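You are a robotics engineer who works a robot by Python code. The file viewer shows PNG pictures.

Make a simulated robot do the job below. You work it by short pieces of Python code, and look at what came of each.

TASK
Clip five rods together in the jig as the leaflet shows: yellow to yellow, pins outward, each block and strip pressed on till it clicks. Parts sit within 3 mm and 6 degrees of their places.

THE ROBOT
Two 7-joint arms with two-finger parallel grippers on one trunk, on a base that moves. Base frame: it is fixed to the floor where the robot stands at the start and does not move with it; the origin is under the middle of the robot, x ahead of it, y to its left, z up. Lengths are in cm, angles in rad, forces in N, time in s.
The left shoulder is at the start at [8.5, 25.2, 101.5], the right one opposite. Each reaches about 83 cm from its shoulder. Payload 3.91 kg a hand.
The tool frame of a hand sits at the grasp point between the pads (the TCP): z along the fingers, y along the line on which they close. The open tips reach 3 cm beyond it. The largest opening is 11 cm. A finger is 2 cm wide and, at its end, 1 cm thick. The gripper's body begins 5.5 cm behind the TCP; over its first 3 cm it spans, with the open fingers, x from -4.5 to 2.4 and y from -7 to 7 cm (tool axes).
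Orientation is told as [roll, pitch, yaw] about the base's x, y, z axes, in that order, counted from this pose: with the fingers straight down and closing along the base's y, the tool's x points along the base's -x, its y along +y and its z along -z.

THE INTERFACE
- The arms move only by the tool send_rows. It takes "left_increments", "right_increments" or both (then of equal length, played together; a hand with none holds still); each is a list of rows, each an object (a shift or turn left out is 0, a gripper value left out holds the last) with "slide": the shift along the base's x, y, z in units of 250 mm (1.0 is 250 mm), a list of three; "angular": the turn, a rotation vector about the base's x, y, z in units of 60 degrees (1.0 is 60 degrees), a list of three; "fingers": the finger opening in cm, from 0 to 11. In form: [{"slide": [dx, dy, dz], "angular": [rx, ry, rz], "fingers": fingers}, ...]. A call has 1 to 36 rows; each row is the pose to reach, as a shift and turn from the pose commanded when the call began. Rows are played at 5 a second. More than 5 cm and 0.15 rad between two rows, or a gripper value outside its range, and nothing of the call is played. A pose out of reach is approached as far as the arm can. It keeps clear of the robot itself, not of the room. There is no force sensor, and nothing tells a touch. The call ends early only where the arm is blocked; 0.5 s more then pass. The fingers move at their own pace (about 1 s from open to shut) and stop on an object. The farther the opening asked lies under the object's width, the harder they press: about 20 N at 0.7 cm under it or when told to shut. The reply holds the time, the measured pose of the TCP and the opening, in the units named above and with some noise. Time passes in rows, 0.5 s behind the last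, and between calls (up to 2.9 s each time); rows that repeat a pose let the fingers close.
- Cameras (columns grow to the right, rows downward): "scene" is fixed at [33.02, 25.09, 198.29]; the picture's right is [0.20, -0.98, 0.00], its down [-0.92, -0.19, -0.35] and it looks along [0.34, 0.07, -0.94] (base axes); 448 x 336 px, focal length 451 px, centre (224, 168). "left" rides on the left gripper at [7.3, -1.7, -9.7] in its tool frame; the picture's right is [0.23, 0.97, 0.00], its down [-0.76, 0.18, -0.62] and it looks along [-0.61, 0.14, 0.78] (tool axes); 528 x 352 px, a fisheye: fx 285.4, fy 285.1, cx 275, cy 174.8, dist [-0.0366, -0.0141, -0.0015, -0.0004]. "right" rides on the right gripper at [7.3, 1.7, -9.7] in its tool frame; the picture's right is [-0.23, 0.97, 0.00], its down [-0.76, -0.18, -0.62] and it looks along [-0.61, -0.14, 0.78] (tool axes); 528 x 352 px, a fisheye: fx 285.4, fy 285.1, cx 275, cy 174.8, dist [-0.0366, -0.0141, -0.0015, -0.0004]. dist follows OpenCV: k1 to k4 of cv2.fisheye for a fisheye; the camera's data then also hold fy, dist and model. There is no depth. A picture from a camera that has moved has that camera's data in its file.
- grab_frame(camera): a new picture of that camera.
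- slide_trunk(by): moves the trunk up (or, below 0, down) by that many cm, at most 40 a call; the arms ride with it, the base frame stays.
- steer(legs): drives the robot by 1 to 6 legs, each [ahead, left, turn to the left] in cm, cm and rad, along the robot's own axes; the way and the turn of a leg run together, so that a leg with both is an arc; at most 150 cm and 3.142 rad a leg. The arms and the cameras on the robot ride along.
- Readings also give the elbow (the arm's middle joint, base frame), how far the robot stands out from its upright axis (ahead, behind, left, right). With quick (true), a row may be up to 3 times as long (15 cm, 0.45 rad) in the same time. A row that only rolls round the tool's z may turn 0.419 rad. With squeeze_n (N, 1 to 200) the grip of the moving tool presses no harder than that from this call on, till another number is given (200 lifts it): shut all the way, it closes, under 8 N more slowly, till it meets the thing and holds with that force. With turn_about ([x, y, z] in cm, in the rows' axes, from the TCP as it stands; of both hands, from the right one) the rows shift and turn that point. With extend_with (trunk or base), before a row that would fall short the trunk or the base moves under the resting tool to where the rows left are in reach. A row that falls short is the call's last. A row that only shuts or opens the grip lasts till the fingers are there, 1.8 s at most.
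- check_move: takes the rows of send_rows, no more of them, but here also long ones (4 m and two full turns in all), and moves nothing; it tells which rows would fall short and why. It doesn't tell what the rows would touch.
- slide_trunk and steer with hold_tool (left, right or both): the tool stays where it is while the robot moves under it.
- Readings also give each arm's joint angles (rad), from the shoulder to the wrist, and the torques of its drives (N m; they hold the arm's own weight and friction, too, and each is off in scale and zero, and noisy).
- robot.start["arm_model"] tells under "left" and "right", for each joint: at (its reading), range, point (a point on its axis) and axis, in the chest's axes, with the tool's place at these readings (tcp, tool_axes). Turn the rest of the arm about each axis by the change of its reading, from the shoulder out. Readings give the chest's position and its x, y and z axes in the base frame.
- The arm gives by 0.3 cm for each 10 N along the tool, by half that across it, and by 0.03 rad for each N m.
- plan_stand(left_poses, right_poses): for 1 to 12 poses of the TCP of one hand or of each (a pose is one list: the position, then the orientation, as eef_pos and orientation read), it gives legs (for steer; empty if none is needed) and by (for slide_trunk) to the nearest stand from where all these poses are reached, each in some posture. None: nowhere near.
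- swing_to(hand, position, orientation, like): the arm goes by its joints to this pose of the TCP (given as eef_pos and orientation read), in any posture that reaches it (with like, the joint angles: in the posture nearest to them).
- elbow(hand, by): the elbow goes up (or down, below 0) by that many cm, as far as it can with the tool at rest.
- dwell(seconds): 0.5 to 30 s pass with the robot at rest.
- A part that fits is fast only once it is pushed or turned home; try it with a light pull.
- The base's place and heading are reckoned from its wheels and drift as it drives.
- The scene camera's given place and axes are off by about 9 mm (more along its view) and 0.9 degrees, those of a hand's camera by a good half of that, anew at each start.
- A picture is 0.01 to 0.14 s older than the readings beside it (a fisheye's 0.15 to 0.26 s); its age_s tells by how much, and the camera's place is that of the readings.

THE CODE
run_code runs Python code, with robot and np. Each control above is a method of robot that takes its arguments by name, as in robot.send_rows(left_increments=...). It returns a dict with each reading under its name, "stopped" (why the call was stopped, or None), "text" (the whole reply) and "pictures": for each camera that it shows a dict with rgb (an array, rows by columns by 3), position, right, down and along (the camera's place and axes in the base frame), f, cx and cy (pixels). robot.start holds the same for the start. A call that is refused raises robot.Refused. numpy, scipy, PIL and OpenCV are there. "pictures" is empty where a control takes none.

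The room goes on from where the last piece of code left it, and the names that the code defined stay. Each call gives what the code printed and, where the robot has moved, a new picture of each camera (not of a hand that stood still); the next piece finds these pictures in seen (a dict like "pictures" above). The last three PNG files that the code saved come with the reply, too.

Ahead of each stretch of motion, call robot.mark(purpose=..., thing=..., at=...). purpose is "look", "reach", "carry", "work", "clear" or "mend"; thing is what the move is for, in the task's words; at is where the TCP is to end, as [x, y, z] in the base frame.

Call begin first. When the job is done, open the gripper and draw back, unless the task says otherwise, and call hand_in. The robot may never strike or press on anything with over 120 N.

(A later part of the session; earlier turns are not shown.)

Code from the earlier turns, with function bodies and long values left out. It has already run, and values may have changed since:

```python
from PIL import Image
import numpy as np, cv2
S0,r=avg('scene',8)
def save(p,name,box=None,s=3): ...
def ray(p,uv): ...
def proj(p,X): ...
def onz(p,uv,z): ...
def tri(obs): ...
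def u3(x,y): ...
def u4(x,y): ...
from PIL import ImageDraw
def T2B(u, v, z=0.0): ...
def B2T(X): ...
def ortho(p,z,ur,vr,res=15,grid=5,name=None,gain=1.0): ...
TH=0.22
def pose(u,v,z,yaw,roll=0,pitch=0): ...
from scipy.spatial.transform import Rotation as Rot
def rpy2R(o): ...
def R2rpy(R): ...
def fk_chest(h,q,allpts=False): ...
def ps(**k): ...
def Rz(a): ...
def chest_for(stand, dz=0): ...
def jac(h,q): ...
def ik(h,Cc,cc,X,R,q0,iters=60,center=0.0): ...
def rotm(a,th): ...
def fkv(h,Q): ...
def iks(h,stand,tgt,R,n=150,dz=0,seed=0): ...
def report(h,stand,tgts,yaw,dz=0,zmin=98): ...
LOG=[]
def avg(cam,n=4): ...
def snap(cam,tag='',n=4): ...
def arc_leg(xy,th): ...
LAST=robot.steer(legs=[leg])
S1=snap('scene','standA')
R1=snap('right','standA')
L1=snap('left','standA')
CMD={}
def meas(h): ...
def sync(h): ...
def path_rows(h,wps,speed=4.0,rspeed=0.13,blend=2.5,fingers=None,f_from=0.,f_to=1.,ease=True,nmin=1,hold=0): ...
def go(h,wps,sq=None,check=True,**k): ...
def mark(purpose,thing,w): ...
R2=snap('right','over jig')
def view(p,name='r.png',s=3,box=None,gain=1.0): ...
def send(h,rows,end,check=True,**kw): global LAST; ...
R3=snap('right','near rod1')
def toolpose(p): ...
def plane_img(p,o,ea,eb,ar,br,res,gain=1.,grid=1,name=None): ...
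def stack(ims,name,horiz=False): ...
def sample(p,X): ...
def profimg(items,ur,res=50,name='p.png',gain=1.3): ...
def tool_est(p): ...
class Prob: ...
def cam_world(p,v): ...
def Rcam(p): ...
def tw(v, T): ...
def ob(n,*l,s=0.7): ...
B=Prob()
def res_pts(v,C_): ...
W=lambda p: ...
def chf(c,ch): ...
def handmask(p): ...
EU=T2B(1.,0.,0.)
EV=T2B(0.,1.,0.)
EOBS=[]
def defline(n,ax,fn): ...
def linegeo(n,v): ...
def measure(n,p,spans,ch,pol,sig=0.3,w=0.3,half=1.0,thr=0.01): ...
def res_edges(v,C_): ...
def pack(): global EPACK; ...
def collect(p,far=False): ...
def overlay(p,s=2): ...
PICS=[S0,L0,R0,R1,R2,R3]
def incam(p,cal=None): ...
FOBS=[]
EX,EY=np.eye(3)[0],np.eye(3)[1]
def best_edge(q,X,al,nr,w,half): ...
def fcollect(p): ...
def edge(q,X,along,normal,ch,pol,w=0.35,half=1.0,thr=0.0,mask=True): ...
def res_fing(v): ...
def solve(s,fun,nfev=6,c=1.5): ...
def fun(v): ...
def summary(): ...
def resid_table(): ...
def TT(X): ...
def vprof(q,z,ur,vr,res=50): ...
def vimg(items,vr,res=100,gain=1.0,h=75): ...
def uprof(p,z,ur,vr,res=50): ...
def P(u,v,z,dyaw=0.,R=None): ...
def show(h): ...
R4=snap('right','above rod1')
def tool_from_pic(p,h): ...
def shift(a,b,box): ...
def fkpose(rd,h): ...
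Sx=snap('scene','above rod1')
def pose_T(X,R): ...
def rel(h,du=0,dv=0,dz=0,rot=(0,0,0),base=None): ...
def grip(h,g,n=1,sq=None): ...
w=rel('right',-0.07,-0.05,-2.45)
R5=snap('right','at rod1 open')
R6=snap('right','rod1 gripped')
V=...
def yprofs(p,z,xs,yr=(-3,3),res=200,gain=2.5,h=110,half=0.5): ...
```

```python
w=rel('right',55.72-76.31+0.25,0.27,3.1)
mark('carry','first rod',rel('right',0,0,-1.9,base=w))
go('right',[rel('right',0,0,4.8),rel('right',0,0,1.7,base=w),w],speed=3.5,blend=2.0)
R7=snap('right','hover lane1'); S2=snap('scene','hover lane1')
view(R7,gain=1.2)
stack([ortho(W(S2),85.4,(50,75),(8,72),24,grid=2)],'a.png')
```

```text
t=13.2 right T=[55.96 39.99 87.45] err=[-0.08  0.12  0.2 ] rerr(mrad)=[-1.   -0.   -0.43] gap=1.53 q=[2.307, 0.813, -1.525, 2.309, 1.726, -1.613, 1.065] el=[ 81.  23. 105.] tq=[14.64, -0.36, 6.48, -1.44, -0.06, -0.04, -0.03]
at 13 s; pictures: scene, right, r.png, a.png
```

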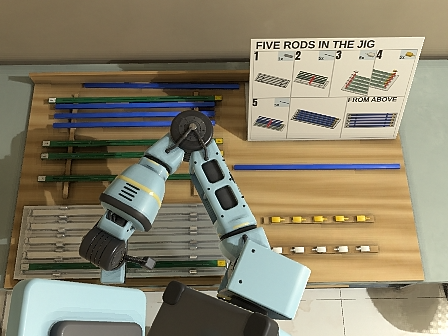

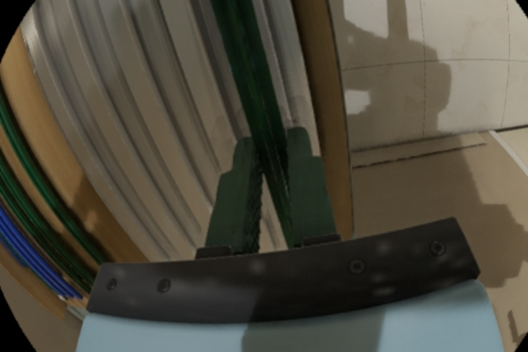

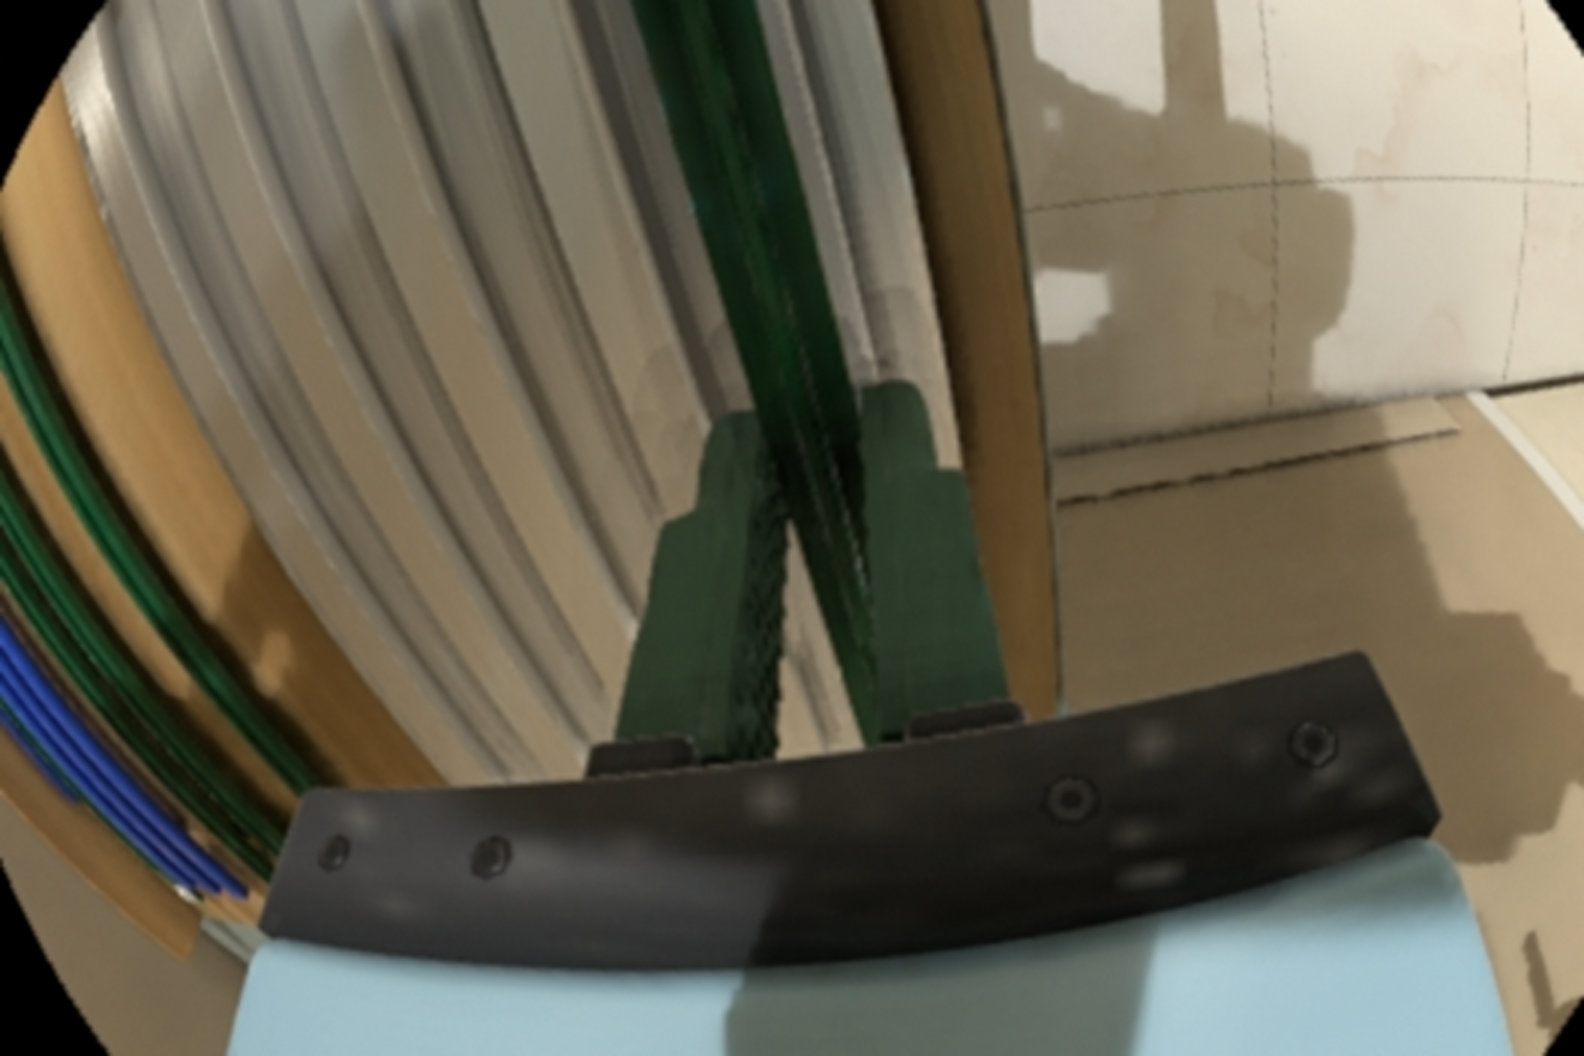

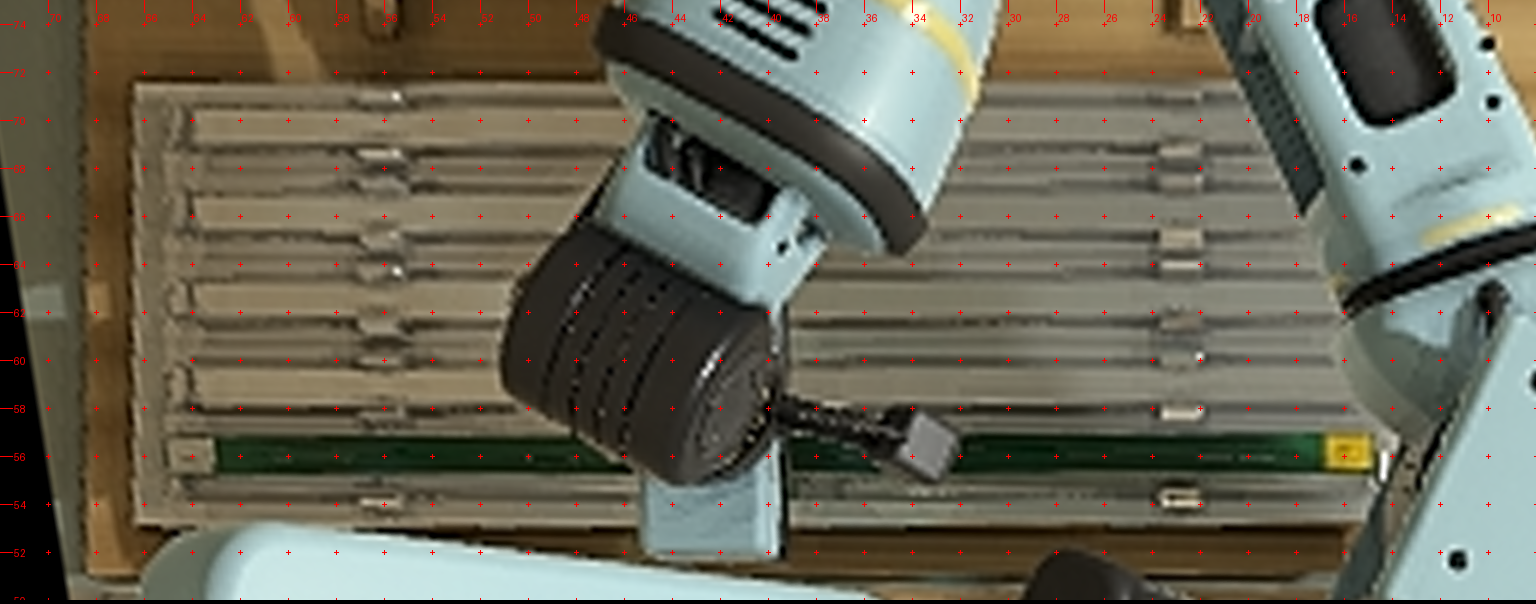

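```python
def locate(p,coll,d0=None,prior=(.3,.3,.2,.003,.003,.006),reps=3,verbose=True):
    """fit only this picture's pose offset to the edge model"""
    global EOBS,EPACK
    keep=EOBS; key='d%d'%p['id']; S=Prob(); S.add(key,np.zeros(6) if d0 is None else d0,prior,np.zeros(6)); V[key]=S.v[key]
    for rep in range(reps):
        EOBS=[]; coll(p); pack()
        def f(v):
            vv=dict(V); vv.update(v); return res_edges(vv,{p['id']:cam_world(p,vv)})
        solve(S,f,2); V[key]=S.v[key]
    names,_,sig=EPACK[p['id']]; r=S.r*sig
    if verbose:
        print(' '.join(f"{n}:{np.median(r[np.array(names)==n]):.1f}({names.count(n)})" for n in dict.fromkeys(names)))
        print('d',B2T(V[key][:3]),B2T(V[key][3:])*1000,'sd',S.sd[key][:3],S.sd[key][3:]*1000,'true',pose_T(*W(p)['toolw']))
    p['eobs']=EOBS; B.pr[key]=S.pr[key]; EOBS=keep; return W(p)['toolw']
def coll_jig(p,skip=()):
    cu=TT(W(p)['position']); vs=np.arange(round(cu[1])+1.5,cu[1]+17,2.0)
    for k in range(5):
        if k in skip: continue
        u=V['bed'][0]+k*V['bed'][1]
        if abs(u-cu[0])>11: continue
        measure('bN%d'%k,p,vs,'lin',1,0.5 if u<cu[0]+2 else 1.0,half=.7); measure('bF%d'%k,p,vs,'lin',-1,0.5 if u>cu[0]-2 else 1.0,half=.7)
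    if cu[0]>53.5: measure('pN',p,vs,'lin',1,0.4,half=.7)
    if cu[0]<72: measure('pF',p,vs,'wood',1,0.6,w=.4,half=.7)
    if cu[0]<62:
        for i in range(-3,0): measure('tu%d'%i,p,np.arange(40,96,10),'gray',0,0.3,w=1.0,half=4,thr=.012)
        measure('tv1',p,np.arange(-90,32,10),'gray',0,0.3,w=1.0,half=3,thr=.012)
locate(R7,lambda p:coll_jig(p,(0,)))
def scene_bar(p,u,z,ch='green',vs=(19,21,26,28,30,52,54,60,62),wid=1.66):
    q=W(p); out=[]
    for v_ in vs:
        e=[edge(q,tw(V,[u+s*wid/2,v_,z]),EV,EU,ch,-s,0.5,0.9,0.02) for s in(-1,1)]
        if all(e): out.append((v_,u+(e[0][1]+e[1][1])/2,wid+e[1][1]-e[0][1]))
    return np.array(out)
def scene_ends(p,u,z,c=39.9):
    q=W(p); out=[]
    for v_,ch,pol in((c-25.07,'yel',1),(c-23.1,'R',-1),(c+23.1,'R',1),(c+25.07,'R',-1)):
        e=edge(q,tw(V,[u,v_,z]),EU,EV,ch,pol,0.6,0.5,0.01); out.append(v_+e[1] if e else np.nan)
    return np.array(out)
print(scene_bar(S2,56,85.5).T); print(scene_ends(S2,56,85.5),'rack',scene_ends(S0,76.3,82.3,39.6))
for u in [V['bed'][0]+k*V['bed'][1] for k in range(5)]:
    print([round(v_+edge(W(S0),tw(V,[u,v_,83.2]),EU,EV,'lin',2,0.5,0.5)[1],2) for v_ in(14.4,65.4)],end=' ')
```

```text
bN1:-2.8(3) bF1:0.2(4) bF2:0.2(7) pN:-0.1(3) pF:-0.2(8) tu-2:-0.2(4) tu-1:0.2(5) tv1:0.0(9)
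d [ 0.18  0.02 -0.  ] [0.72 1.97 2.18] sd [0.04 0.17 0.02] [1.88 0.52 1.29] true (array([56.1 , 40.01, 87.44]), array([0.54, 2.13, 3.05]))
[[19.   21.   26.   28.   30.   52.   54.   60.   62.  ]
 [56.07 56.08 56.09 56.09 56.07 56.09 56.09 56.11 56.11]
 [ 1.66  1.6   1.47  1.53  1.63  1.5   1.54  1.63  1.62]]
[14.95 16.79 63.06 64.94] rack [14.6  16.46 62.71 64.66]
[np.float64(14.36), np.float64(65.36)] [np.float64(14.29), np.float64(65.35)] [np.float64(14.36), np.float64(65.33)] [np.float64(14.36), np.float64(65.33)] [np.float64(14.29), np.float64(65.33)]
at 13 s; pictures: none, as the robot has not moved
```

```python
go('right',[rel('right',-0.38,-0.1,-0.5),rel('right',-0.38,-0.1,-1.5)],speed=0.7,blend=0.3)
R8=snap('right','lane1 low'); S3=snap('scene','lane1 low')
locate(R8,lambda p:coll_jig(p,(0,)),V['d%d'%R7['id']])
print(scene_bar(S3,55.8,84).T); print(scene_ends(S3,55.8,84))
```

```text
t=14.4 right T=[55.53 39.95 86.08] err=[-0.12  0.19  0.33] rerr(mrad)=[-1.   -0.   -0.43] gap=1.53 q=[2.278, 0.806, -1.545, 2.323, 1.684, -1.595, 1.082] el=[ 81.  23. 104.] tq=[14.16, -1.04, 5.84, -0.8, -0.13, 0.09, 0.04]
bN1:-3.8(3) bF1:0.2(4) bF2:0.1(6) pN:-0.1(3) pF:-0.2(8) tu-2:-0.2(4) tu-1:0.2(5) tv1:-0.0(9)
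d [0.17 0.02 0.15] [1.02 2.51 2.93] sd [0.04 0.17 0.02] [1.85 0.52 1.3 ] true (array([55.69, 39.9 , 86.14]), array([1.34, 2.8 , 3.57]))
[[19.   21.   26.   28.   30.   52.   54.   60.   62.  ]
 [55.7  55.72 55.69 55.66 55.69 55.69 55.7  55.72 55.67]
 [ 1.49  1.5   1.61  1.58  1.52  1.62  1.61  1.5   1.64]]
[14.63 16.72 63.02 64.82]
at 14 s; pictures: scene, right
```

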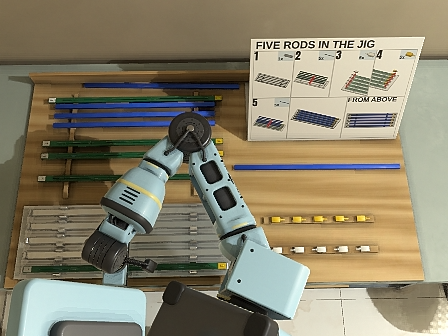

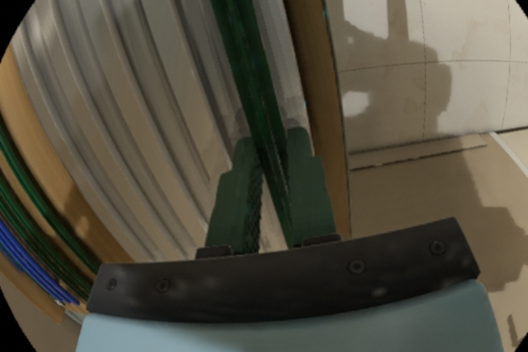

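```python
go('right',[rel('right',0.02,-0.03,-0.85)],speed=0.45,ease=False)
R9=snap('right','lane1 seat'); S4=snap('scene','lane1 seat')
locate(R9,lambda p:coll_jig(p,(0,)),V['d%d'%R8['id']])
print(scene_bar(S4,55.8,83.5).T); print(scene_ends(S4,55.8,83.5))
stack([yprofs(R7,2.0,(6.5,2.5),gain=3.5),yprofs(R9,2.0,(6.5,2.5),gain=3.5)],'a.png')
```

```text
t=14.9 right T=[55.52 39.94 85.44] err=[-0.16  0.21  0.54] rerr(mrad)=[-2.   -0.01 -0.43] gap=1.54 q=[2.267, 0.805, -1.55, 2.323, 1.67, -1.592, 1.084] el=[ 81.  23. 104.] tq=[10.01, -0.79, 3.85, -0.18, 0.23, 0.21, 0.01]
bN1:-4.1(3) bF1:0.2(4) bF2:0.1(6) pN:-0.2(3) pF:-0.3(8) tu-2:-0.2(4) tu-1:0.2(5) tv1:-0.0(9)
d [0.13 0.03 0.15] [1.37 2.7  3.87] sd [0.04 0.17 0.02] [1.84 0.52 1.29] true (array([55.67, 39.95, 85.6 ]), array([0.46, 2.84, 3.88]))
[[19.   21.   26.   28.   30.   52.   54.   60.   62.  ]
 [55.67 55.71 55.68 55.68 55.67 55.68 55.69 55.68 55.69]
 [ 1.68  1.6   1.51  1.51  1.59  1.54  1.48  1.61  1.61]]
[14.63 16.73 62.98 64.81]
at 15 s; pictures: scene, right, a.png
```

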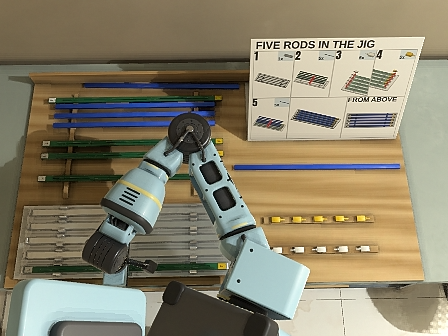

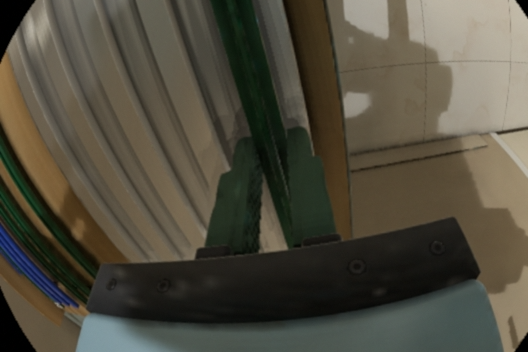

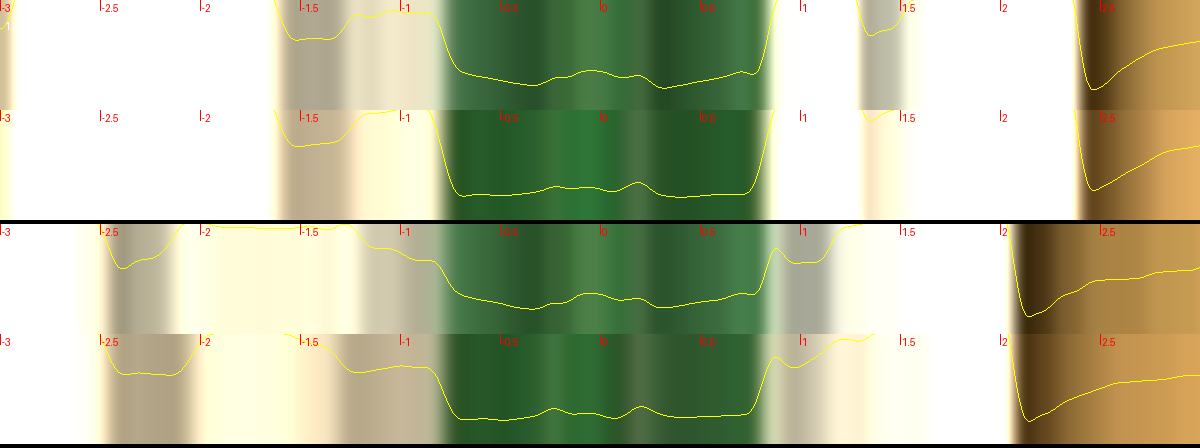

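```python
RC=[]
for k in range(5):
    e=scene_ends(S0,V['rod%d'%k][0],V['rodz'][0],39.6 if k==0 else 39.95); RC.append((e[1]+e[2])/2); print(k,V['rod%d'%k],e,RC[-1])
JC=39.84
def Pc(u,v,z,dyaw=0.): return P(u,v,z,dyaw+0.0013)
def coll_rack(p,rods):
    cu=TT(W(p)['position']); vs=np.arange(round(cu[1])+1.5,cu[1]+17,2.0)
    for k in rods:
        if V['rod%d'%k][0]+0.8>cu[0]: measure('rF%d'%k,p,vs,'green',-1,0.5,w=0.45,half=.7)
    if cu[0]<82:
        for k in(3,4):
            if k not in PLACED: measure('bN%d'%k,p,vs,'lin',1,0.5,half=.7,w=.4)
PLACED=[0]
mark('clear','first rod',rel('right',0,0,4))
grip('right',2.8)
w=Pc(V['rod1'][0],RC[1],86.4)
mark('reach','second rod',Pc(V['rod1'][0],RC[1],84.2))
go('right',[rel('right',0,0,4.2),rel('right',0,0,2.2,base=w),w],speed=4.0,blend=2.0)
R10=snap('right','above rod2'); S5=snap('scene','rod1 placed')
print(scene_bar(S5,55.8,83.5).T); print(scene_ends(S5,55.8,83.5))
view(R10,gain=1.3)
profimg([(W(R10),82.3,(34,36)),(W(R10),82.3,(37,39))],(68,93),60,gain=1.5)
```

```text
0 [76.31  0.  ] [14.6  16.46 62.71 64.66] 39.58701150728196
1 [80.14 -0.  ] [15.02 16.86 63.09 65.02] 39.97379164597719
2 [86.82 -0.  ] [14.95 16.83 63.09 64.97] 39.956841473534894
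3 [90.54 -0.  ] [15.05 16.84 63.05 65.  ] 39.944110382174856
4 [104.26   0.  ] [14.98 16.89 63.01 64.95] 39.949688895606286
t=15.5 right T=[55.57 39.92 85.03] err=[-0.1   0.19  0.13] rerr(mrad)=[-2.   -0.01 -0.43] gap=2.85 q=[2.258, 0.806, -1.557, 2.328, 1.658, -1.587, 1.086] el=[ 81.  23. 103.] tq=[14.39, -0.66, 6.85, -1.11, -0.17, 0.07, 0.09]
t=17.9 right T=[80.21 40.06 86.52] err=[0.07 0.08 0.12] rerr(mrad)=[ 0.    0.   -0.44] gap=2.85 q=[2.269, 1.215, -1.546, 1.878, 1.632, -1.662, 0.229] el=[ 84.  10. 103.] tq=[12.91, -2.05, 6.95, -1.63, -0.17, 0.01, 0.03]
[[19.   21.   26.   28.   30.   52.   54.   60.   62.  ]
 [55.65 55.66 55.66 55.65 55.63 55.67 55.69 55.68 55.7 ]
 [ 1.64  1.58  1.48  1.55  1.67  1.54  1.48  1.64  1.64]]
[15.   16.86 63.04   nan]
at 18 s; pictures: scene, right, r.png, p.png
```

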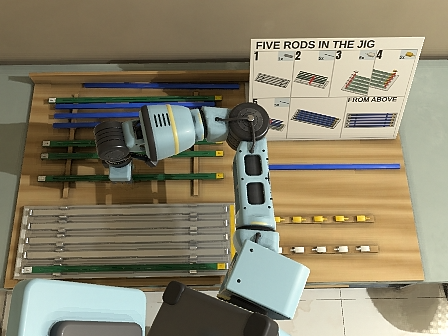

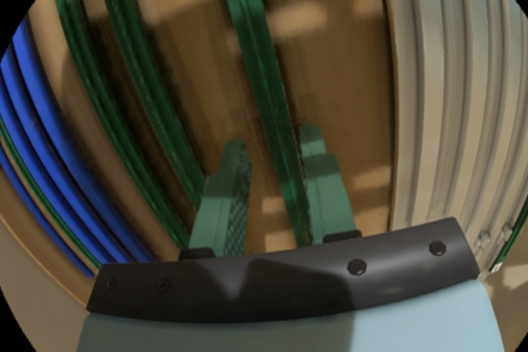

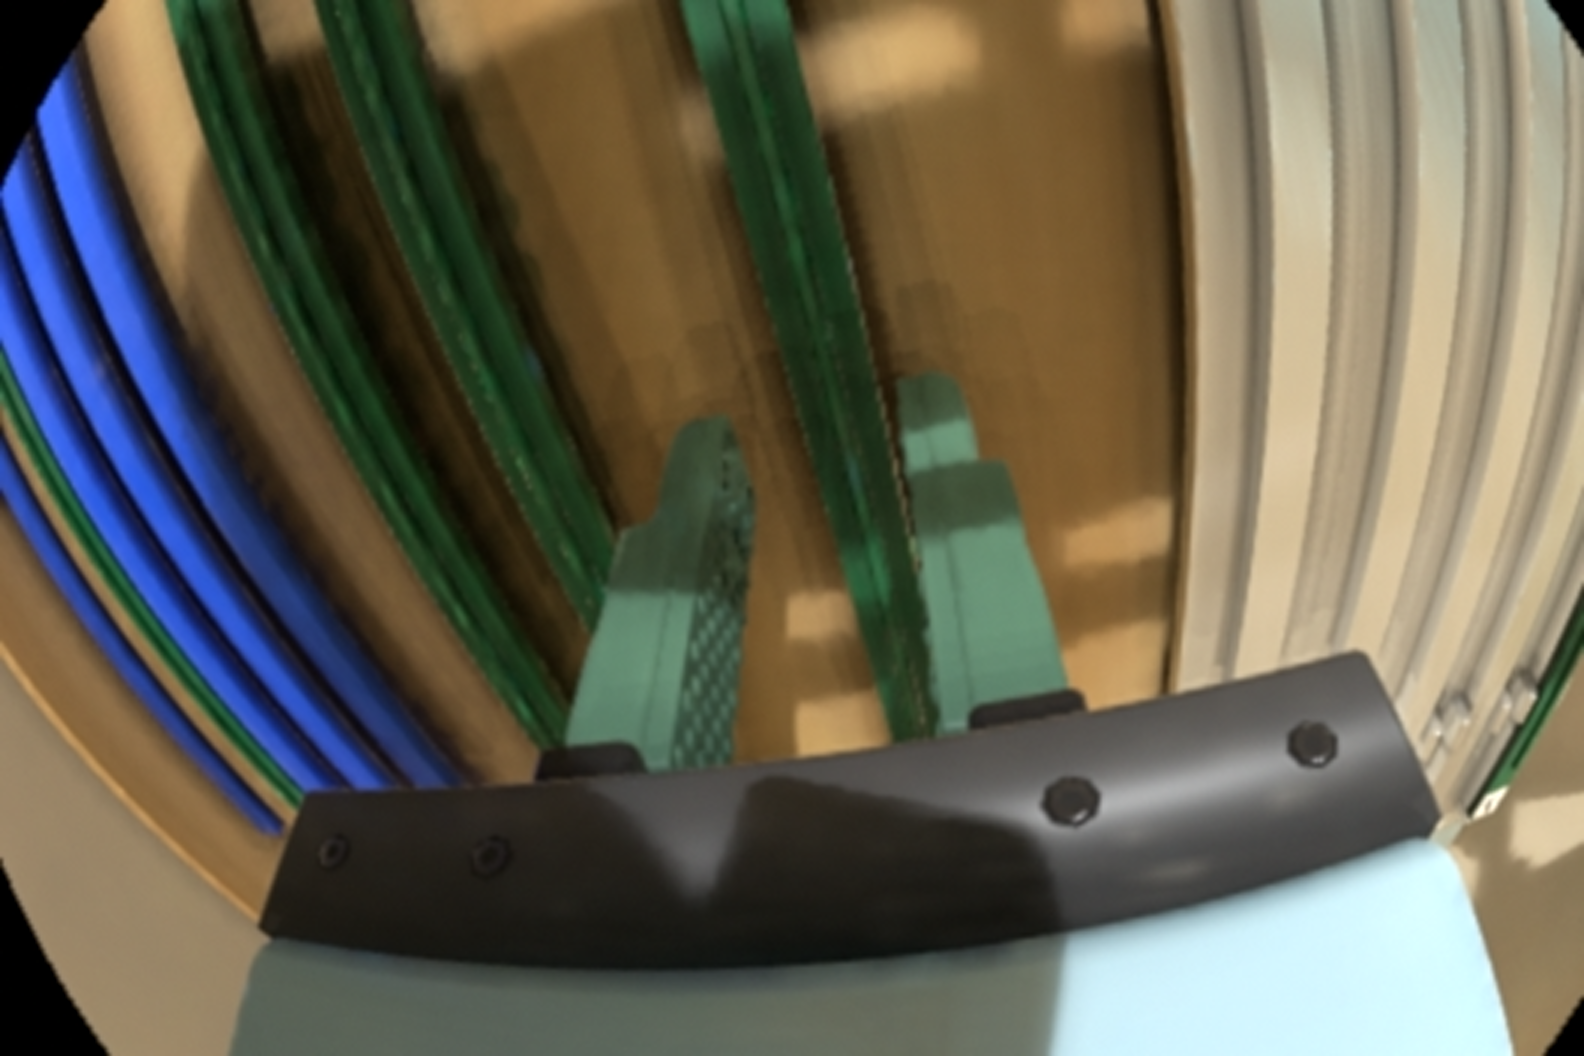

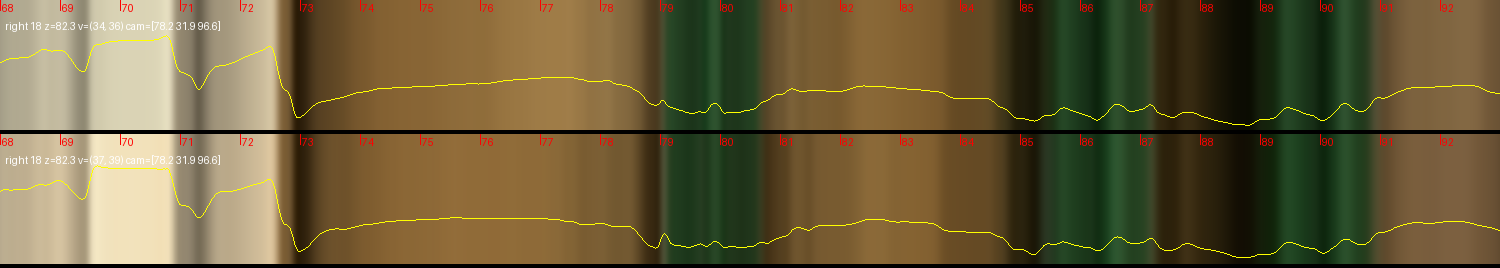

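```python
def rod_in_tool(p,z,xs=(6.3,5.2,4.1,3.0,2.0),ch='green',wid=1.66,y0=0.,w=0.6):
    q=incam(p); out=[]
    for x in xs:
        e=[edge(q,np.array([x,y0+s*wid/2,z]),EX,EY,ch,-s,w,0.5,0.02,mask=False) for s in(-1,1)]
        if all(e): out.append((x,y0+(e[0][1]+e[1][1])/2,wid+e[1][1]-e[0][1]))
    return np.array(out)
Xt,Rt=locate(R10,lambda p:coll_rack(p,(1,2,3)),[0.3,0.07,0.1,0,0,0])
print(rod_in_tool(R10,TT(Xt)[2]-82.31).T)
```

```text
rF1:-0.1(8) rF2:0.4(2) rF3:-0.1(7) bN3:0.0(7) bN4:0.0(7)
d [0.23 0.   0.25] [-0.18 -1.4   2.73] sd [0.07 0.29 0.01] [2.18 1.47 1.72] true (array([80.39, 40.03, 86.78]), array([ 0.16, -1.43,  2.26]))
[[6.3  5.2  4.1  3.   2.  ]
 [0.28 0.27 0.29 0.25 0.25]
 [1.61 1.6  1.7  1.56 1.54]]
at 18 s; pictures: none, as the robot has not moved
```

```python
go('right',[rel('right',-0.26,-0.05,-2.25)],speed=1.5)
grip('right',0.)
Ra=snap('right','rod2 gripped'); print(rod_in_tool(Ra,1.95).T)
pickv=TT(meas('right')[0])[1]-RC[1]; print('pickv',pickv)
assert 1.4<LAST['right_finger_gap']<1.7
LANE=[V['bed'][0]+k*V['bed'][1] for k in range(5)]
w=Pc(LANE[1]-0.08,JC+pickv-0.1,86.9)
mark('carry','second rod',rel('right',0,0,-1.5,base=w))
go('right',[rel('right',0,0,4.8),rel('right',0,0,2.0,base=w),w],speed=3.5,blend=2.0)
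Ra=snap('right','hover lane2'); Sa=snap('scene','hover lane2')
Xt,Rt=locate(Ra,lambda p:coll_jig(p,(0,1)),V['d%d'%R7['id']])
zt=TT(Xt)[2]-1.95
print(scene_bar(Sa,LANE[1],zt).T); print(scene_ends(Sa,LANE[1],zt),LANE)
```

```text
t=19.3 right T=[79.81 40.11 84.26] err=[-0.07  0.18  0.11] rerr(mrad)=[ 0.    0.   -0.44] gap=2.85 q=[2.222, 1.22, -1.559, 1.895, 1.599, -1.613, 0.241] el=[ 84.  10. 102.] tq=[14.56, -0.15, 7.46, -0.82, -0.02, -0.01, 0.01]
t=20.1 right T=[79.81 40.11 84.27] err=[-0.07  0.18  0.12] rerr(mrad)=[ 0.    0.   -0.44] gap=1.53 q=[2.222, 1.22, -1.559, 1.895, 1.599, -1.613, 0.241] el=[ 84.  10. 102.] tq=[13.57, -0.16, 8.12, -0.94, 0.01, -0.05, 0.01]
[[ 6.3   5.2   4.1   3.    2.  ]
 [ 0.02  0.   -0.01  0.03  0.  ]
 [ 1.62  1.67  1.63  1.75  1.58]]
pickv 0.13265378673674633
t=22.6 right T=[59.43 39.73 87.07] err=[ 0.08 -0.14  0.17] rerr(mrad)=[ 0.    0.   -0.44] gap=1.53 q=[2.269, 0.913, -1.524, 2.29, 1.693, -1.625, 0.946] el=[ 83.  20. 104.] tq=[14.22, -0.68, 6.93, -1.06, -0.14, -0.03, 0.0]
bN2:-3.1(3) bF2:0.2(4) bF3:0.1(7) pN:0.0(7) pF:-0.2(8) tu-2:-0.1(4) tu-1:0.1(5) tv1:-0.0(8)
d [0.08 0.   0.1 ] [-0.21  2.22 -0.23] sd [0.04 0.17 0.02] [1.84 0.49 1.26] true (array([59.53, 39.77, 87.2 ]), array([0.72, 2.64, 0.95]))
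[[19.   21.   26.   28.   30.   52.   54.   60.   62.  ]
 [59.54 59.49 59.51 59.52 59.52 59.57 59.59 59.57 59.56]
 [ 1.68  1.71  1.64  1.7   1.7   1.49  1.52  1.66  1.62]]
[14.98 16.56 62.83 64.69] [np.float64(55.72286895220923), np.float64(59.42488912704372), np.float64(63.1269093018782), np.float64(66.82892947671269), np.float64(70.53094965154717)]
at 23 s; pictures: scene, right
```

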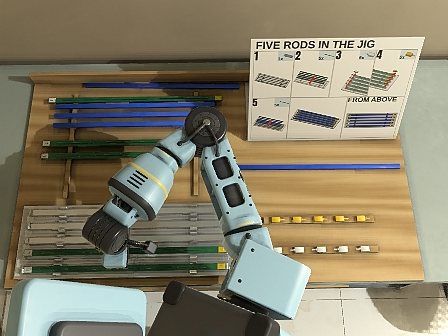

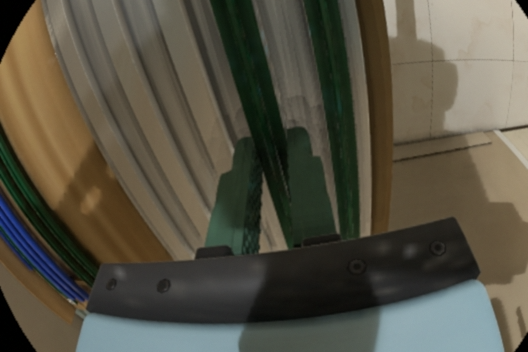

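```python
def force(h,rd,rd0):
    """force on the hand (table axes, N) from the change of drive torques"""
    Cc=np.array(rd['chest axes']).T; X,A,pts,axs=fk_chest(h,rd[h+'_joint angles'],True)
    J=np.cross(axs,X-pts)/100; dt=np.array(rd[h+'_joint torques'])-np.array(rd0[h+'_joint torques'])
    w=np.array([1,1,1,1,3,3,3.]); F=np.linalg.lstsq(J*w[:,None],-dt*w,rcond=None)[0]
    return B2T(Cc@F)
def rd(): return {k:v for k,v in LAST.items() if k!='pictures'}
r0=rd()
go('right',[rel('right',0.03,-0.1,-0.5),rel('right',0.03,-0.1,-1.75)],speed=0.7,blend=0.3)
print(force('right',LAST,r0))
Ra=snap('right','lane2 low'); Sa=snap('scene','lane2 low')
Xt,Rt=locate(Ra,lambda p:coll_jig(p,(0,1)),V['d%d'%R7['id']])
zt=TT(Xt)[2]-1.95
print(scene_bar(Sa,LANE[1],zt).T); print(scene_ends(Sa,LANE[1],zt))
```

```text
t=23.7 right T=[59.38 39.76 85.34] err=[ 0.01 -0.01  0.19] rerr(mrad)=[-7.    0.97 -0.44] gap=1.53 q=[2.236, 0.909, -1.541, 2.292, 1.655, -1.609, 0.948] el=[ 83.  20. 103.] tq=[13.15, -1.1, 6.22, -1.91, -0.45, 0.3, -0.01]
[ 0.35 -2.61  4.33]
bN2:-4.1(3) bF2:0.2(4) bF3:0.1(6) pN:-0.1(7) pF:-0.3(8) tu-2:-0.2(4) tu-1:0.2(5) tv1:-0.0(8)
d [0.11 0.09 0.12] [2.48 2.16 1.29] sd [0.04 0.17 0.01] [1.81 0.48 1.25] true (array([59.49, 39.81, 85.52]), array([-4.84,  2.74,  1.75]))
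[[19.   21.   26.   28.   30.   52.   54.   60.   62.  ]
 [59.46 59.48 59.52 59.5  59.51 59.46 59.47 59.45 59.44]
 [ 1.65  1.69  1.7   1.59  1.54  1.65  1.58  1.62  1.69]]
[14.85 16.46 62.72   nan]
at 24 s; pictures: scene, right
```

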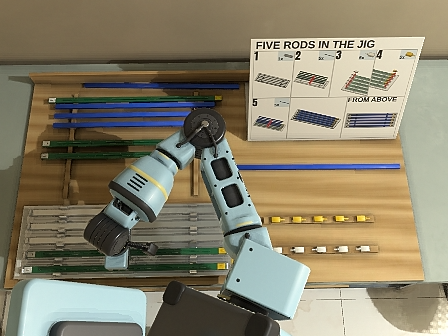

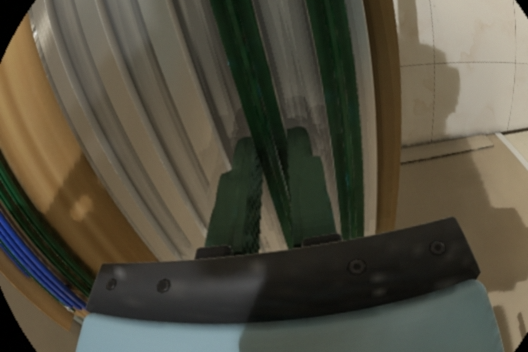

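```python
go('right',[rel('right',-0.05,0.3,0.05),rel('right',-0.05,0.3,-0.2)],speed=0.3,blend=0.05,ease=False)
print(force('right',LAST,r0))
Ra=snap('right','lane2 seat'); Sa=snap('scene','lane2 seat')
Xt,Rt=locate(Ra,lambda p:coll_jig(p,(0,1)),V['d%d'%R7['id']])
print(scene_bar(Sa,LANE[1],83.5).T); print(scene_ends(Sa,LANE[1],83.5),scene_ends(Sa,LANE[0],83.5)); print(rod_in_tool(Ra,1.95).T)
stack([ortho(W(Sa),83.5,(52,64),(60,70),70,grid=1),ortho(W(Sa),83.5,(52,64),(11,21),70,grid=1)],'a.png',True)
```

```text
t=24.6 right T=[59.23 40.2  85.25] err=[-0.09  0.12  0.3 ] rerr(mrad)=[ 4.    0.01 -3.44] gap=1.53 q=[2.231, 0.904, -1.543, 2.288, 1.637, -1.599, 0.949] el=[ 82.  20. 103.] tq=[13.28, -0.84, 6.12, -1.06, -0.1, 0.05, 0.06]
[ 0.41 -0.16  2.99]
bN2:-4.5(3) bF2:0.2(4) bN3:-0.3(1) bF3:0.1(6) pN:-0.1(7) pF:-0.3(8) tu-2:-0.2(3) tu-1:0.2(5) tv1:-0.0(8)
d [ 0.15 -0.02 -0.03] [0.33 2.32 2.77] sd [0.04 0.17 0.01] [1.79 0.52 1.25] true (array([59.4 , 40.12, 85.19]), array([4.63, 1.66, 0.69]))
[[19.   21.   26.   28.   30.   52.   54.   60.   62.  ]
 [59.34 59.29 59.36 59.42 59.39 59.37 59.41 59.42 59.41]
 [ 1.65  1.59  1.62  1.53  1.57  1.54  1.52  1.62  1.62]]
[15.01 16.93 63.12 64.95] [14.99 16.86 63.03   nan]
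[[6.3  5.2  4.1  3.   2.  ]
 [0.02 0.02 0.02 0.01 0.01]
 [1.6  1.62 1.61 1.6  1.6 ]]
at 25 s; pictures: scene, right, a.png
```

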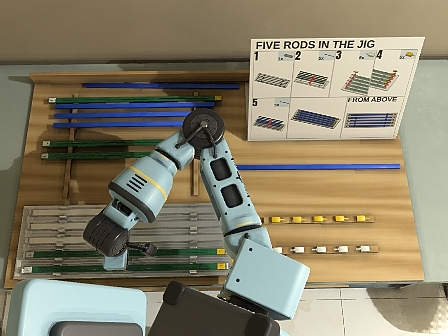

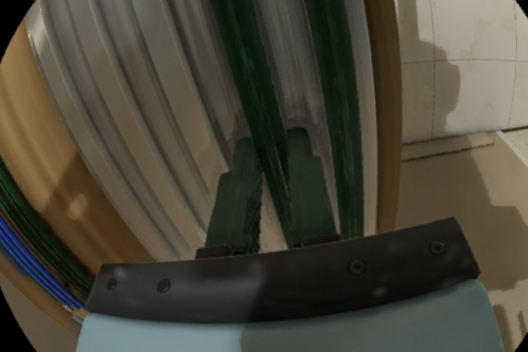

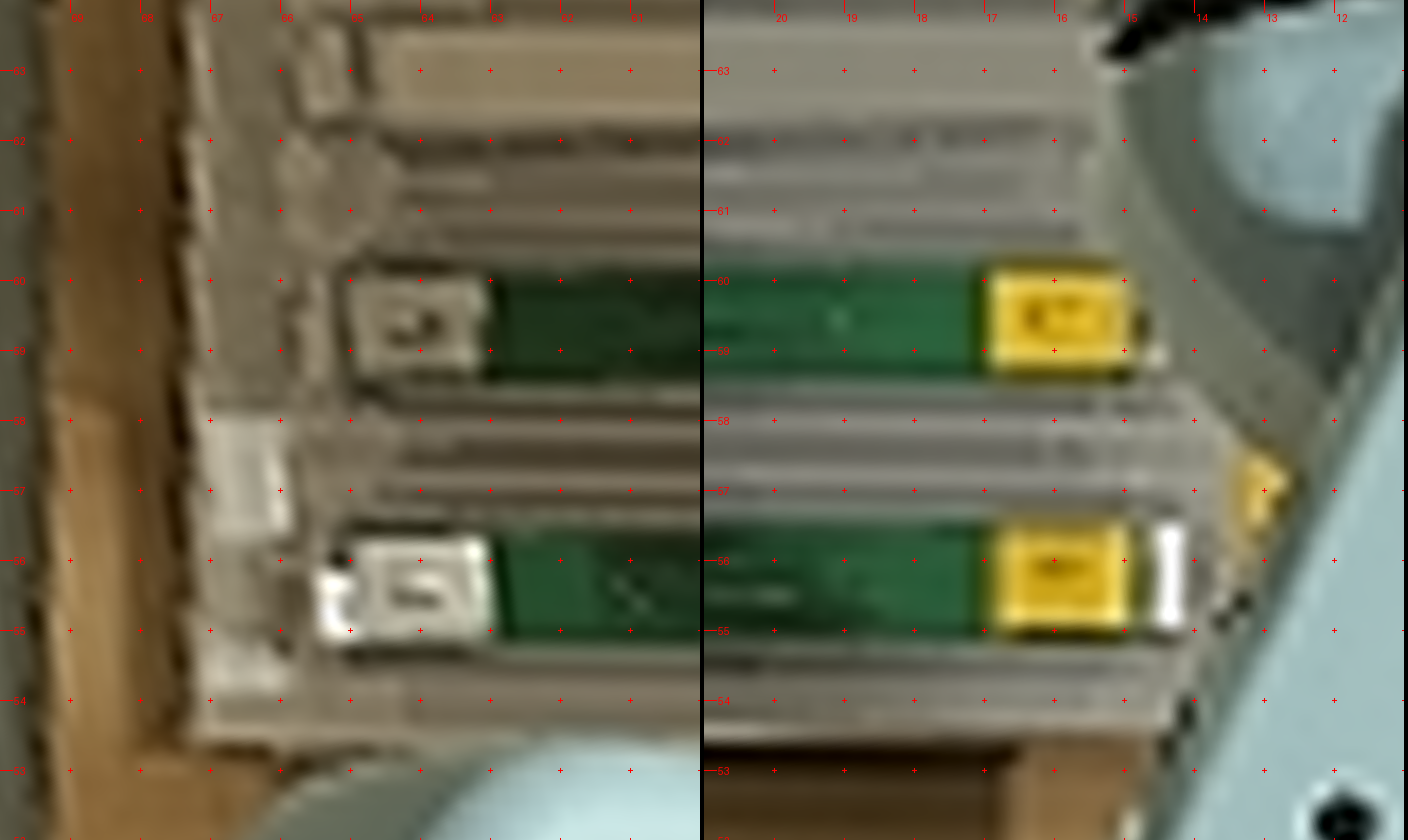

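```python
def bar_world(p,u,z,vs,ch='green',wid=1.62,w=0.4,mask=True):
    q=W(p); out=[]
    for v_ in vs:
        e=[edge(q,tw(V,[u+s*wid/2,v_,z]),EV,EU,ch,-s,w,0.6,0.02,mask) for s in(-1,1)]
        out.append((v_,u-wid/2+e[0][1] if e[0] else np.nan,u+wid/2+e[1][1] if e[1] else np.nan))
    return np.array(out)
np.set_printoptions(precision=3)
for p in LOG[-6::2]:
    print(p['tag'],TT(W(p)['position']))
    b=bar_world(p,55.7,83.4,(34,35.5,37,38.5)); print('rod1',np.nanmean(b[:,1:],0),np.nanmean(b[:,2]-b[:,1]))
b=bar_world(Ra,59.4,83.4,(34,35.5,37,38.5),mask=False); print('rod2',np.nanmean(b[:,1:],0),np.nanmean(b[:,2]-b[:,1]))
for p in (R6,R7,R8,R9,LOG[-6],LOG[-4],Ra): print(p['tag'],rod_in_tool(p,1.95,xs=(6.3,5.2,4.1,3.0))[:,1:].T.ravel())
np.set_printoptions(precision=2)
profimg([(W(p),83.4,(34,38)) for p in LOG[-6::2]],(52,67),100,gain=1.8)
```

```text
hover lane2 [57.614 31.564 97.285]
rod1 [54.877 56.471] 1.5942815003799655
lane2 low [57.586 31.659 95.657]
rod1 [54.878 56.478] 1.599730359560965
lane2 seat [57.477 31.883 95.243]
rod1 [54.878 56.475] 1.59642465488729
rod2 [58.57 60.15] 1.5806768225246834
rod1 gripped [ 0.032 -0.01  -0.018  1.629  1.638  1.632]
hover lane1 [0.036 0.037 0.028 0.023 1.611 1.618 1.614 1.61 ]
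lane1 low [0.032 0.033 0.023 0.019 1.604 1.609 1.609 1.598]
lane1 seat [0.032 0.025 0.02  0.018 1.594 1.603 1.598 1.59 ]
hover lane2 [0.022 0.023 0.016 0.012 1.619 1.626 1.62  1.616]
lane2 low [0.02  0.021 0.016 0.006 1.616 1.614 1.611 1.608]
lane2 seat [0.022 0.015 0.015 0.007 1.604 1.623 1.607 1.604]
at 25 s; pictures: p.png
```

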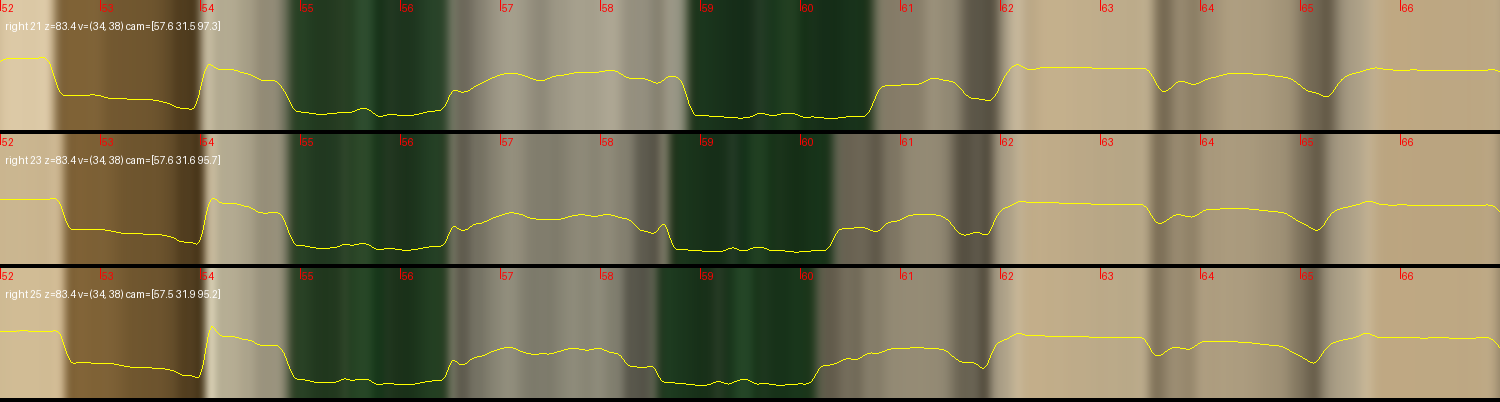

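```python
JC=39.93; PLACED=[0,1]
mark('clear','second rod',rel('right',0,0,4))
grip('right',2.8)
w=Pc(V['rod2'][0]-0.35,RC[2],86.4)
mark('reach','third rod',Pc(V['rod2'][0],RC[2],84.2))
go('right',[rel('right',0,0,4.2),rel('right',0,0,2.2,base=w),w],speed=4.0,blend=2.0)
Ra=snap('right','above rod3'); Sa=snap('scene','rod2 placed')
print(scene_bar(Sa,LANE[1],83.3).T); print(scene_ends(Sa,LANE[1],83.3),scene_ends(Sa,LANE[0],83.3))
Xt,Rt=locate(Ra,lambda p:coll_rack(p,(2,3)),[0.3,0.07,0.1,0,0,0])
print(rod_in_tool(Ra,TT(Xt)[2]-82.31).T)
view(Ra,gain=1.3)
profimg([(W(Ra),82.3,(34,36)),(W(Ra),82.3,(37,39))],(85,115),50,gain=1.5)
```

```text
t=25.4 right T=[59.32 40.19 85.2 ] err=[-0.    0.11  0.25] rerr(mrad)=[ 4.    0.01 -3.44] gap=2.86 q=[2.227, 0.904, -1.545, 2.288, 1.634, -1.599, 0.951] el=[ 83.  20. 103.] tq=[14.42, -0.95, 6.34, -1.72, -0.01, -0.03, -0.01]
t=28.0 right T=[86.5  40.36 86.49] err=[0.03 0.41 0.09] rerr(mrad)=[ 4.    0.02 -1.44] gap=2.86 q=[2.239, 1.22, -1.532, 1.679, 1.6, -1.658, 0.026] el=[ 84.  10. 103.] tq=[14.37, -0.79, 7.2, -1.0, -0.12, 0.02, 0.08]
[[19.   21.   26.   28.   30.   52.   54.   60.   62.  ]
 [59.38 59.33 59.43 59.46 59.43 59.39 59.44 59.45 59.46]
 [ 1.66  1.59  1.54  1.52  1.59  1.57  1.53  1.66  1.66]]
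[14.99 16.93 63.15 65.05] [14.99 16.87 63.11   nan]
rF2:0.1(8) rF3:-0.2(4)
d [0.25 0.   0.39] [-0.26 -0.74 -2.09] sd [0.07 0.29 0.08] [2.97 2.98 2.3 ] true (array([86.71, 40.21, 86.87]), array([ 3.98, -0.77, -2.07]))
[[ 2.  ]
 [-0.12]
 [ 1.61]]
at 28 s; pictures: scene, right, r.png, p.png
```

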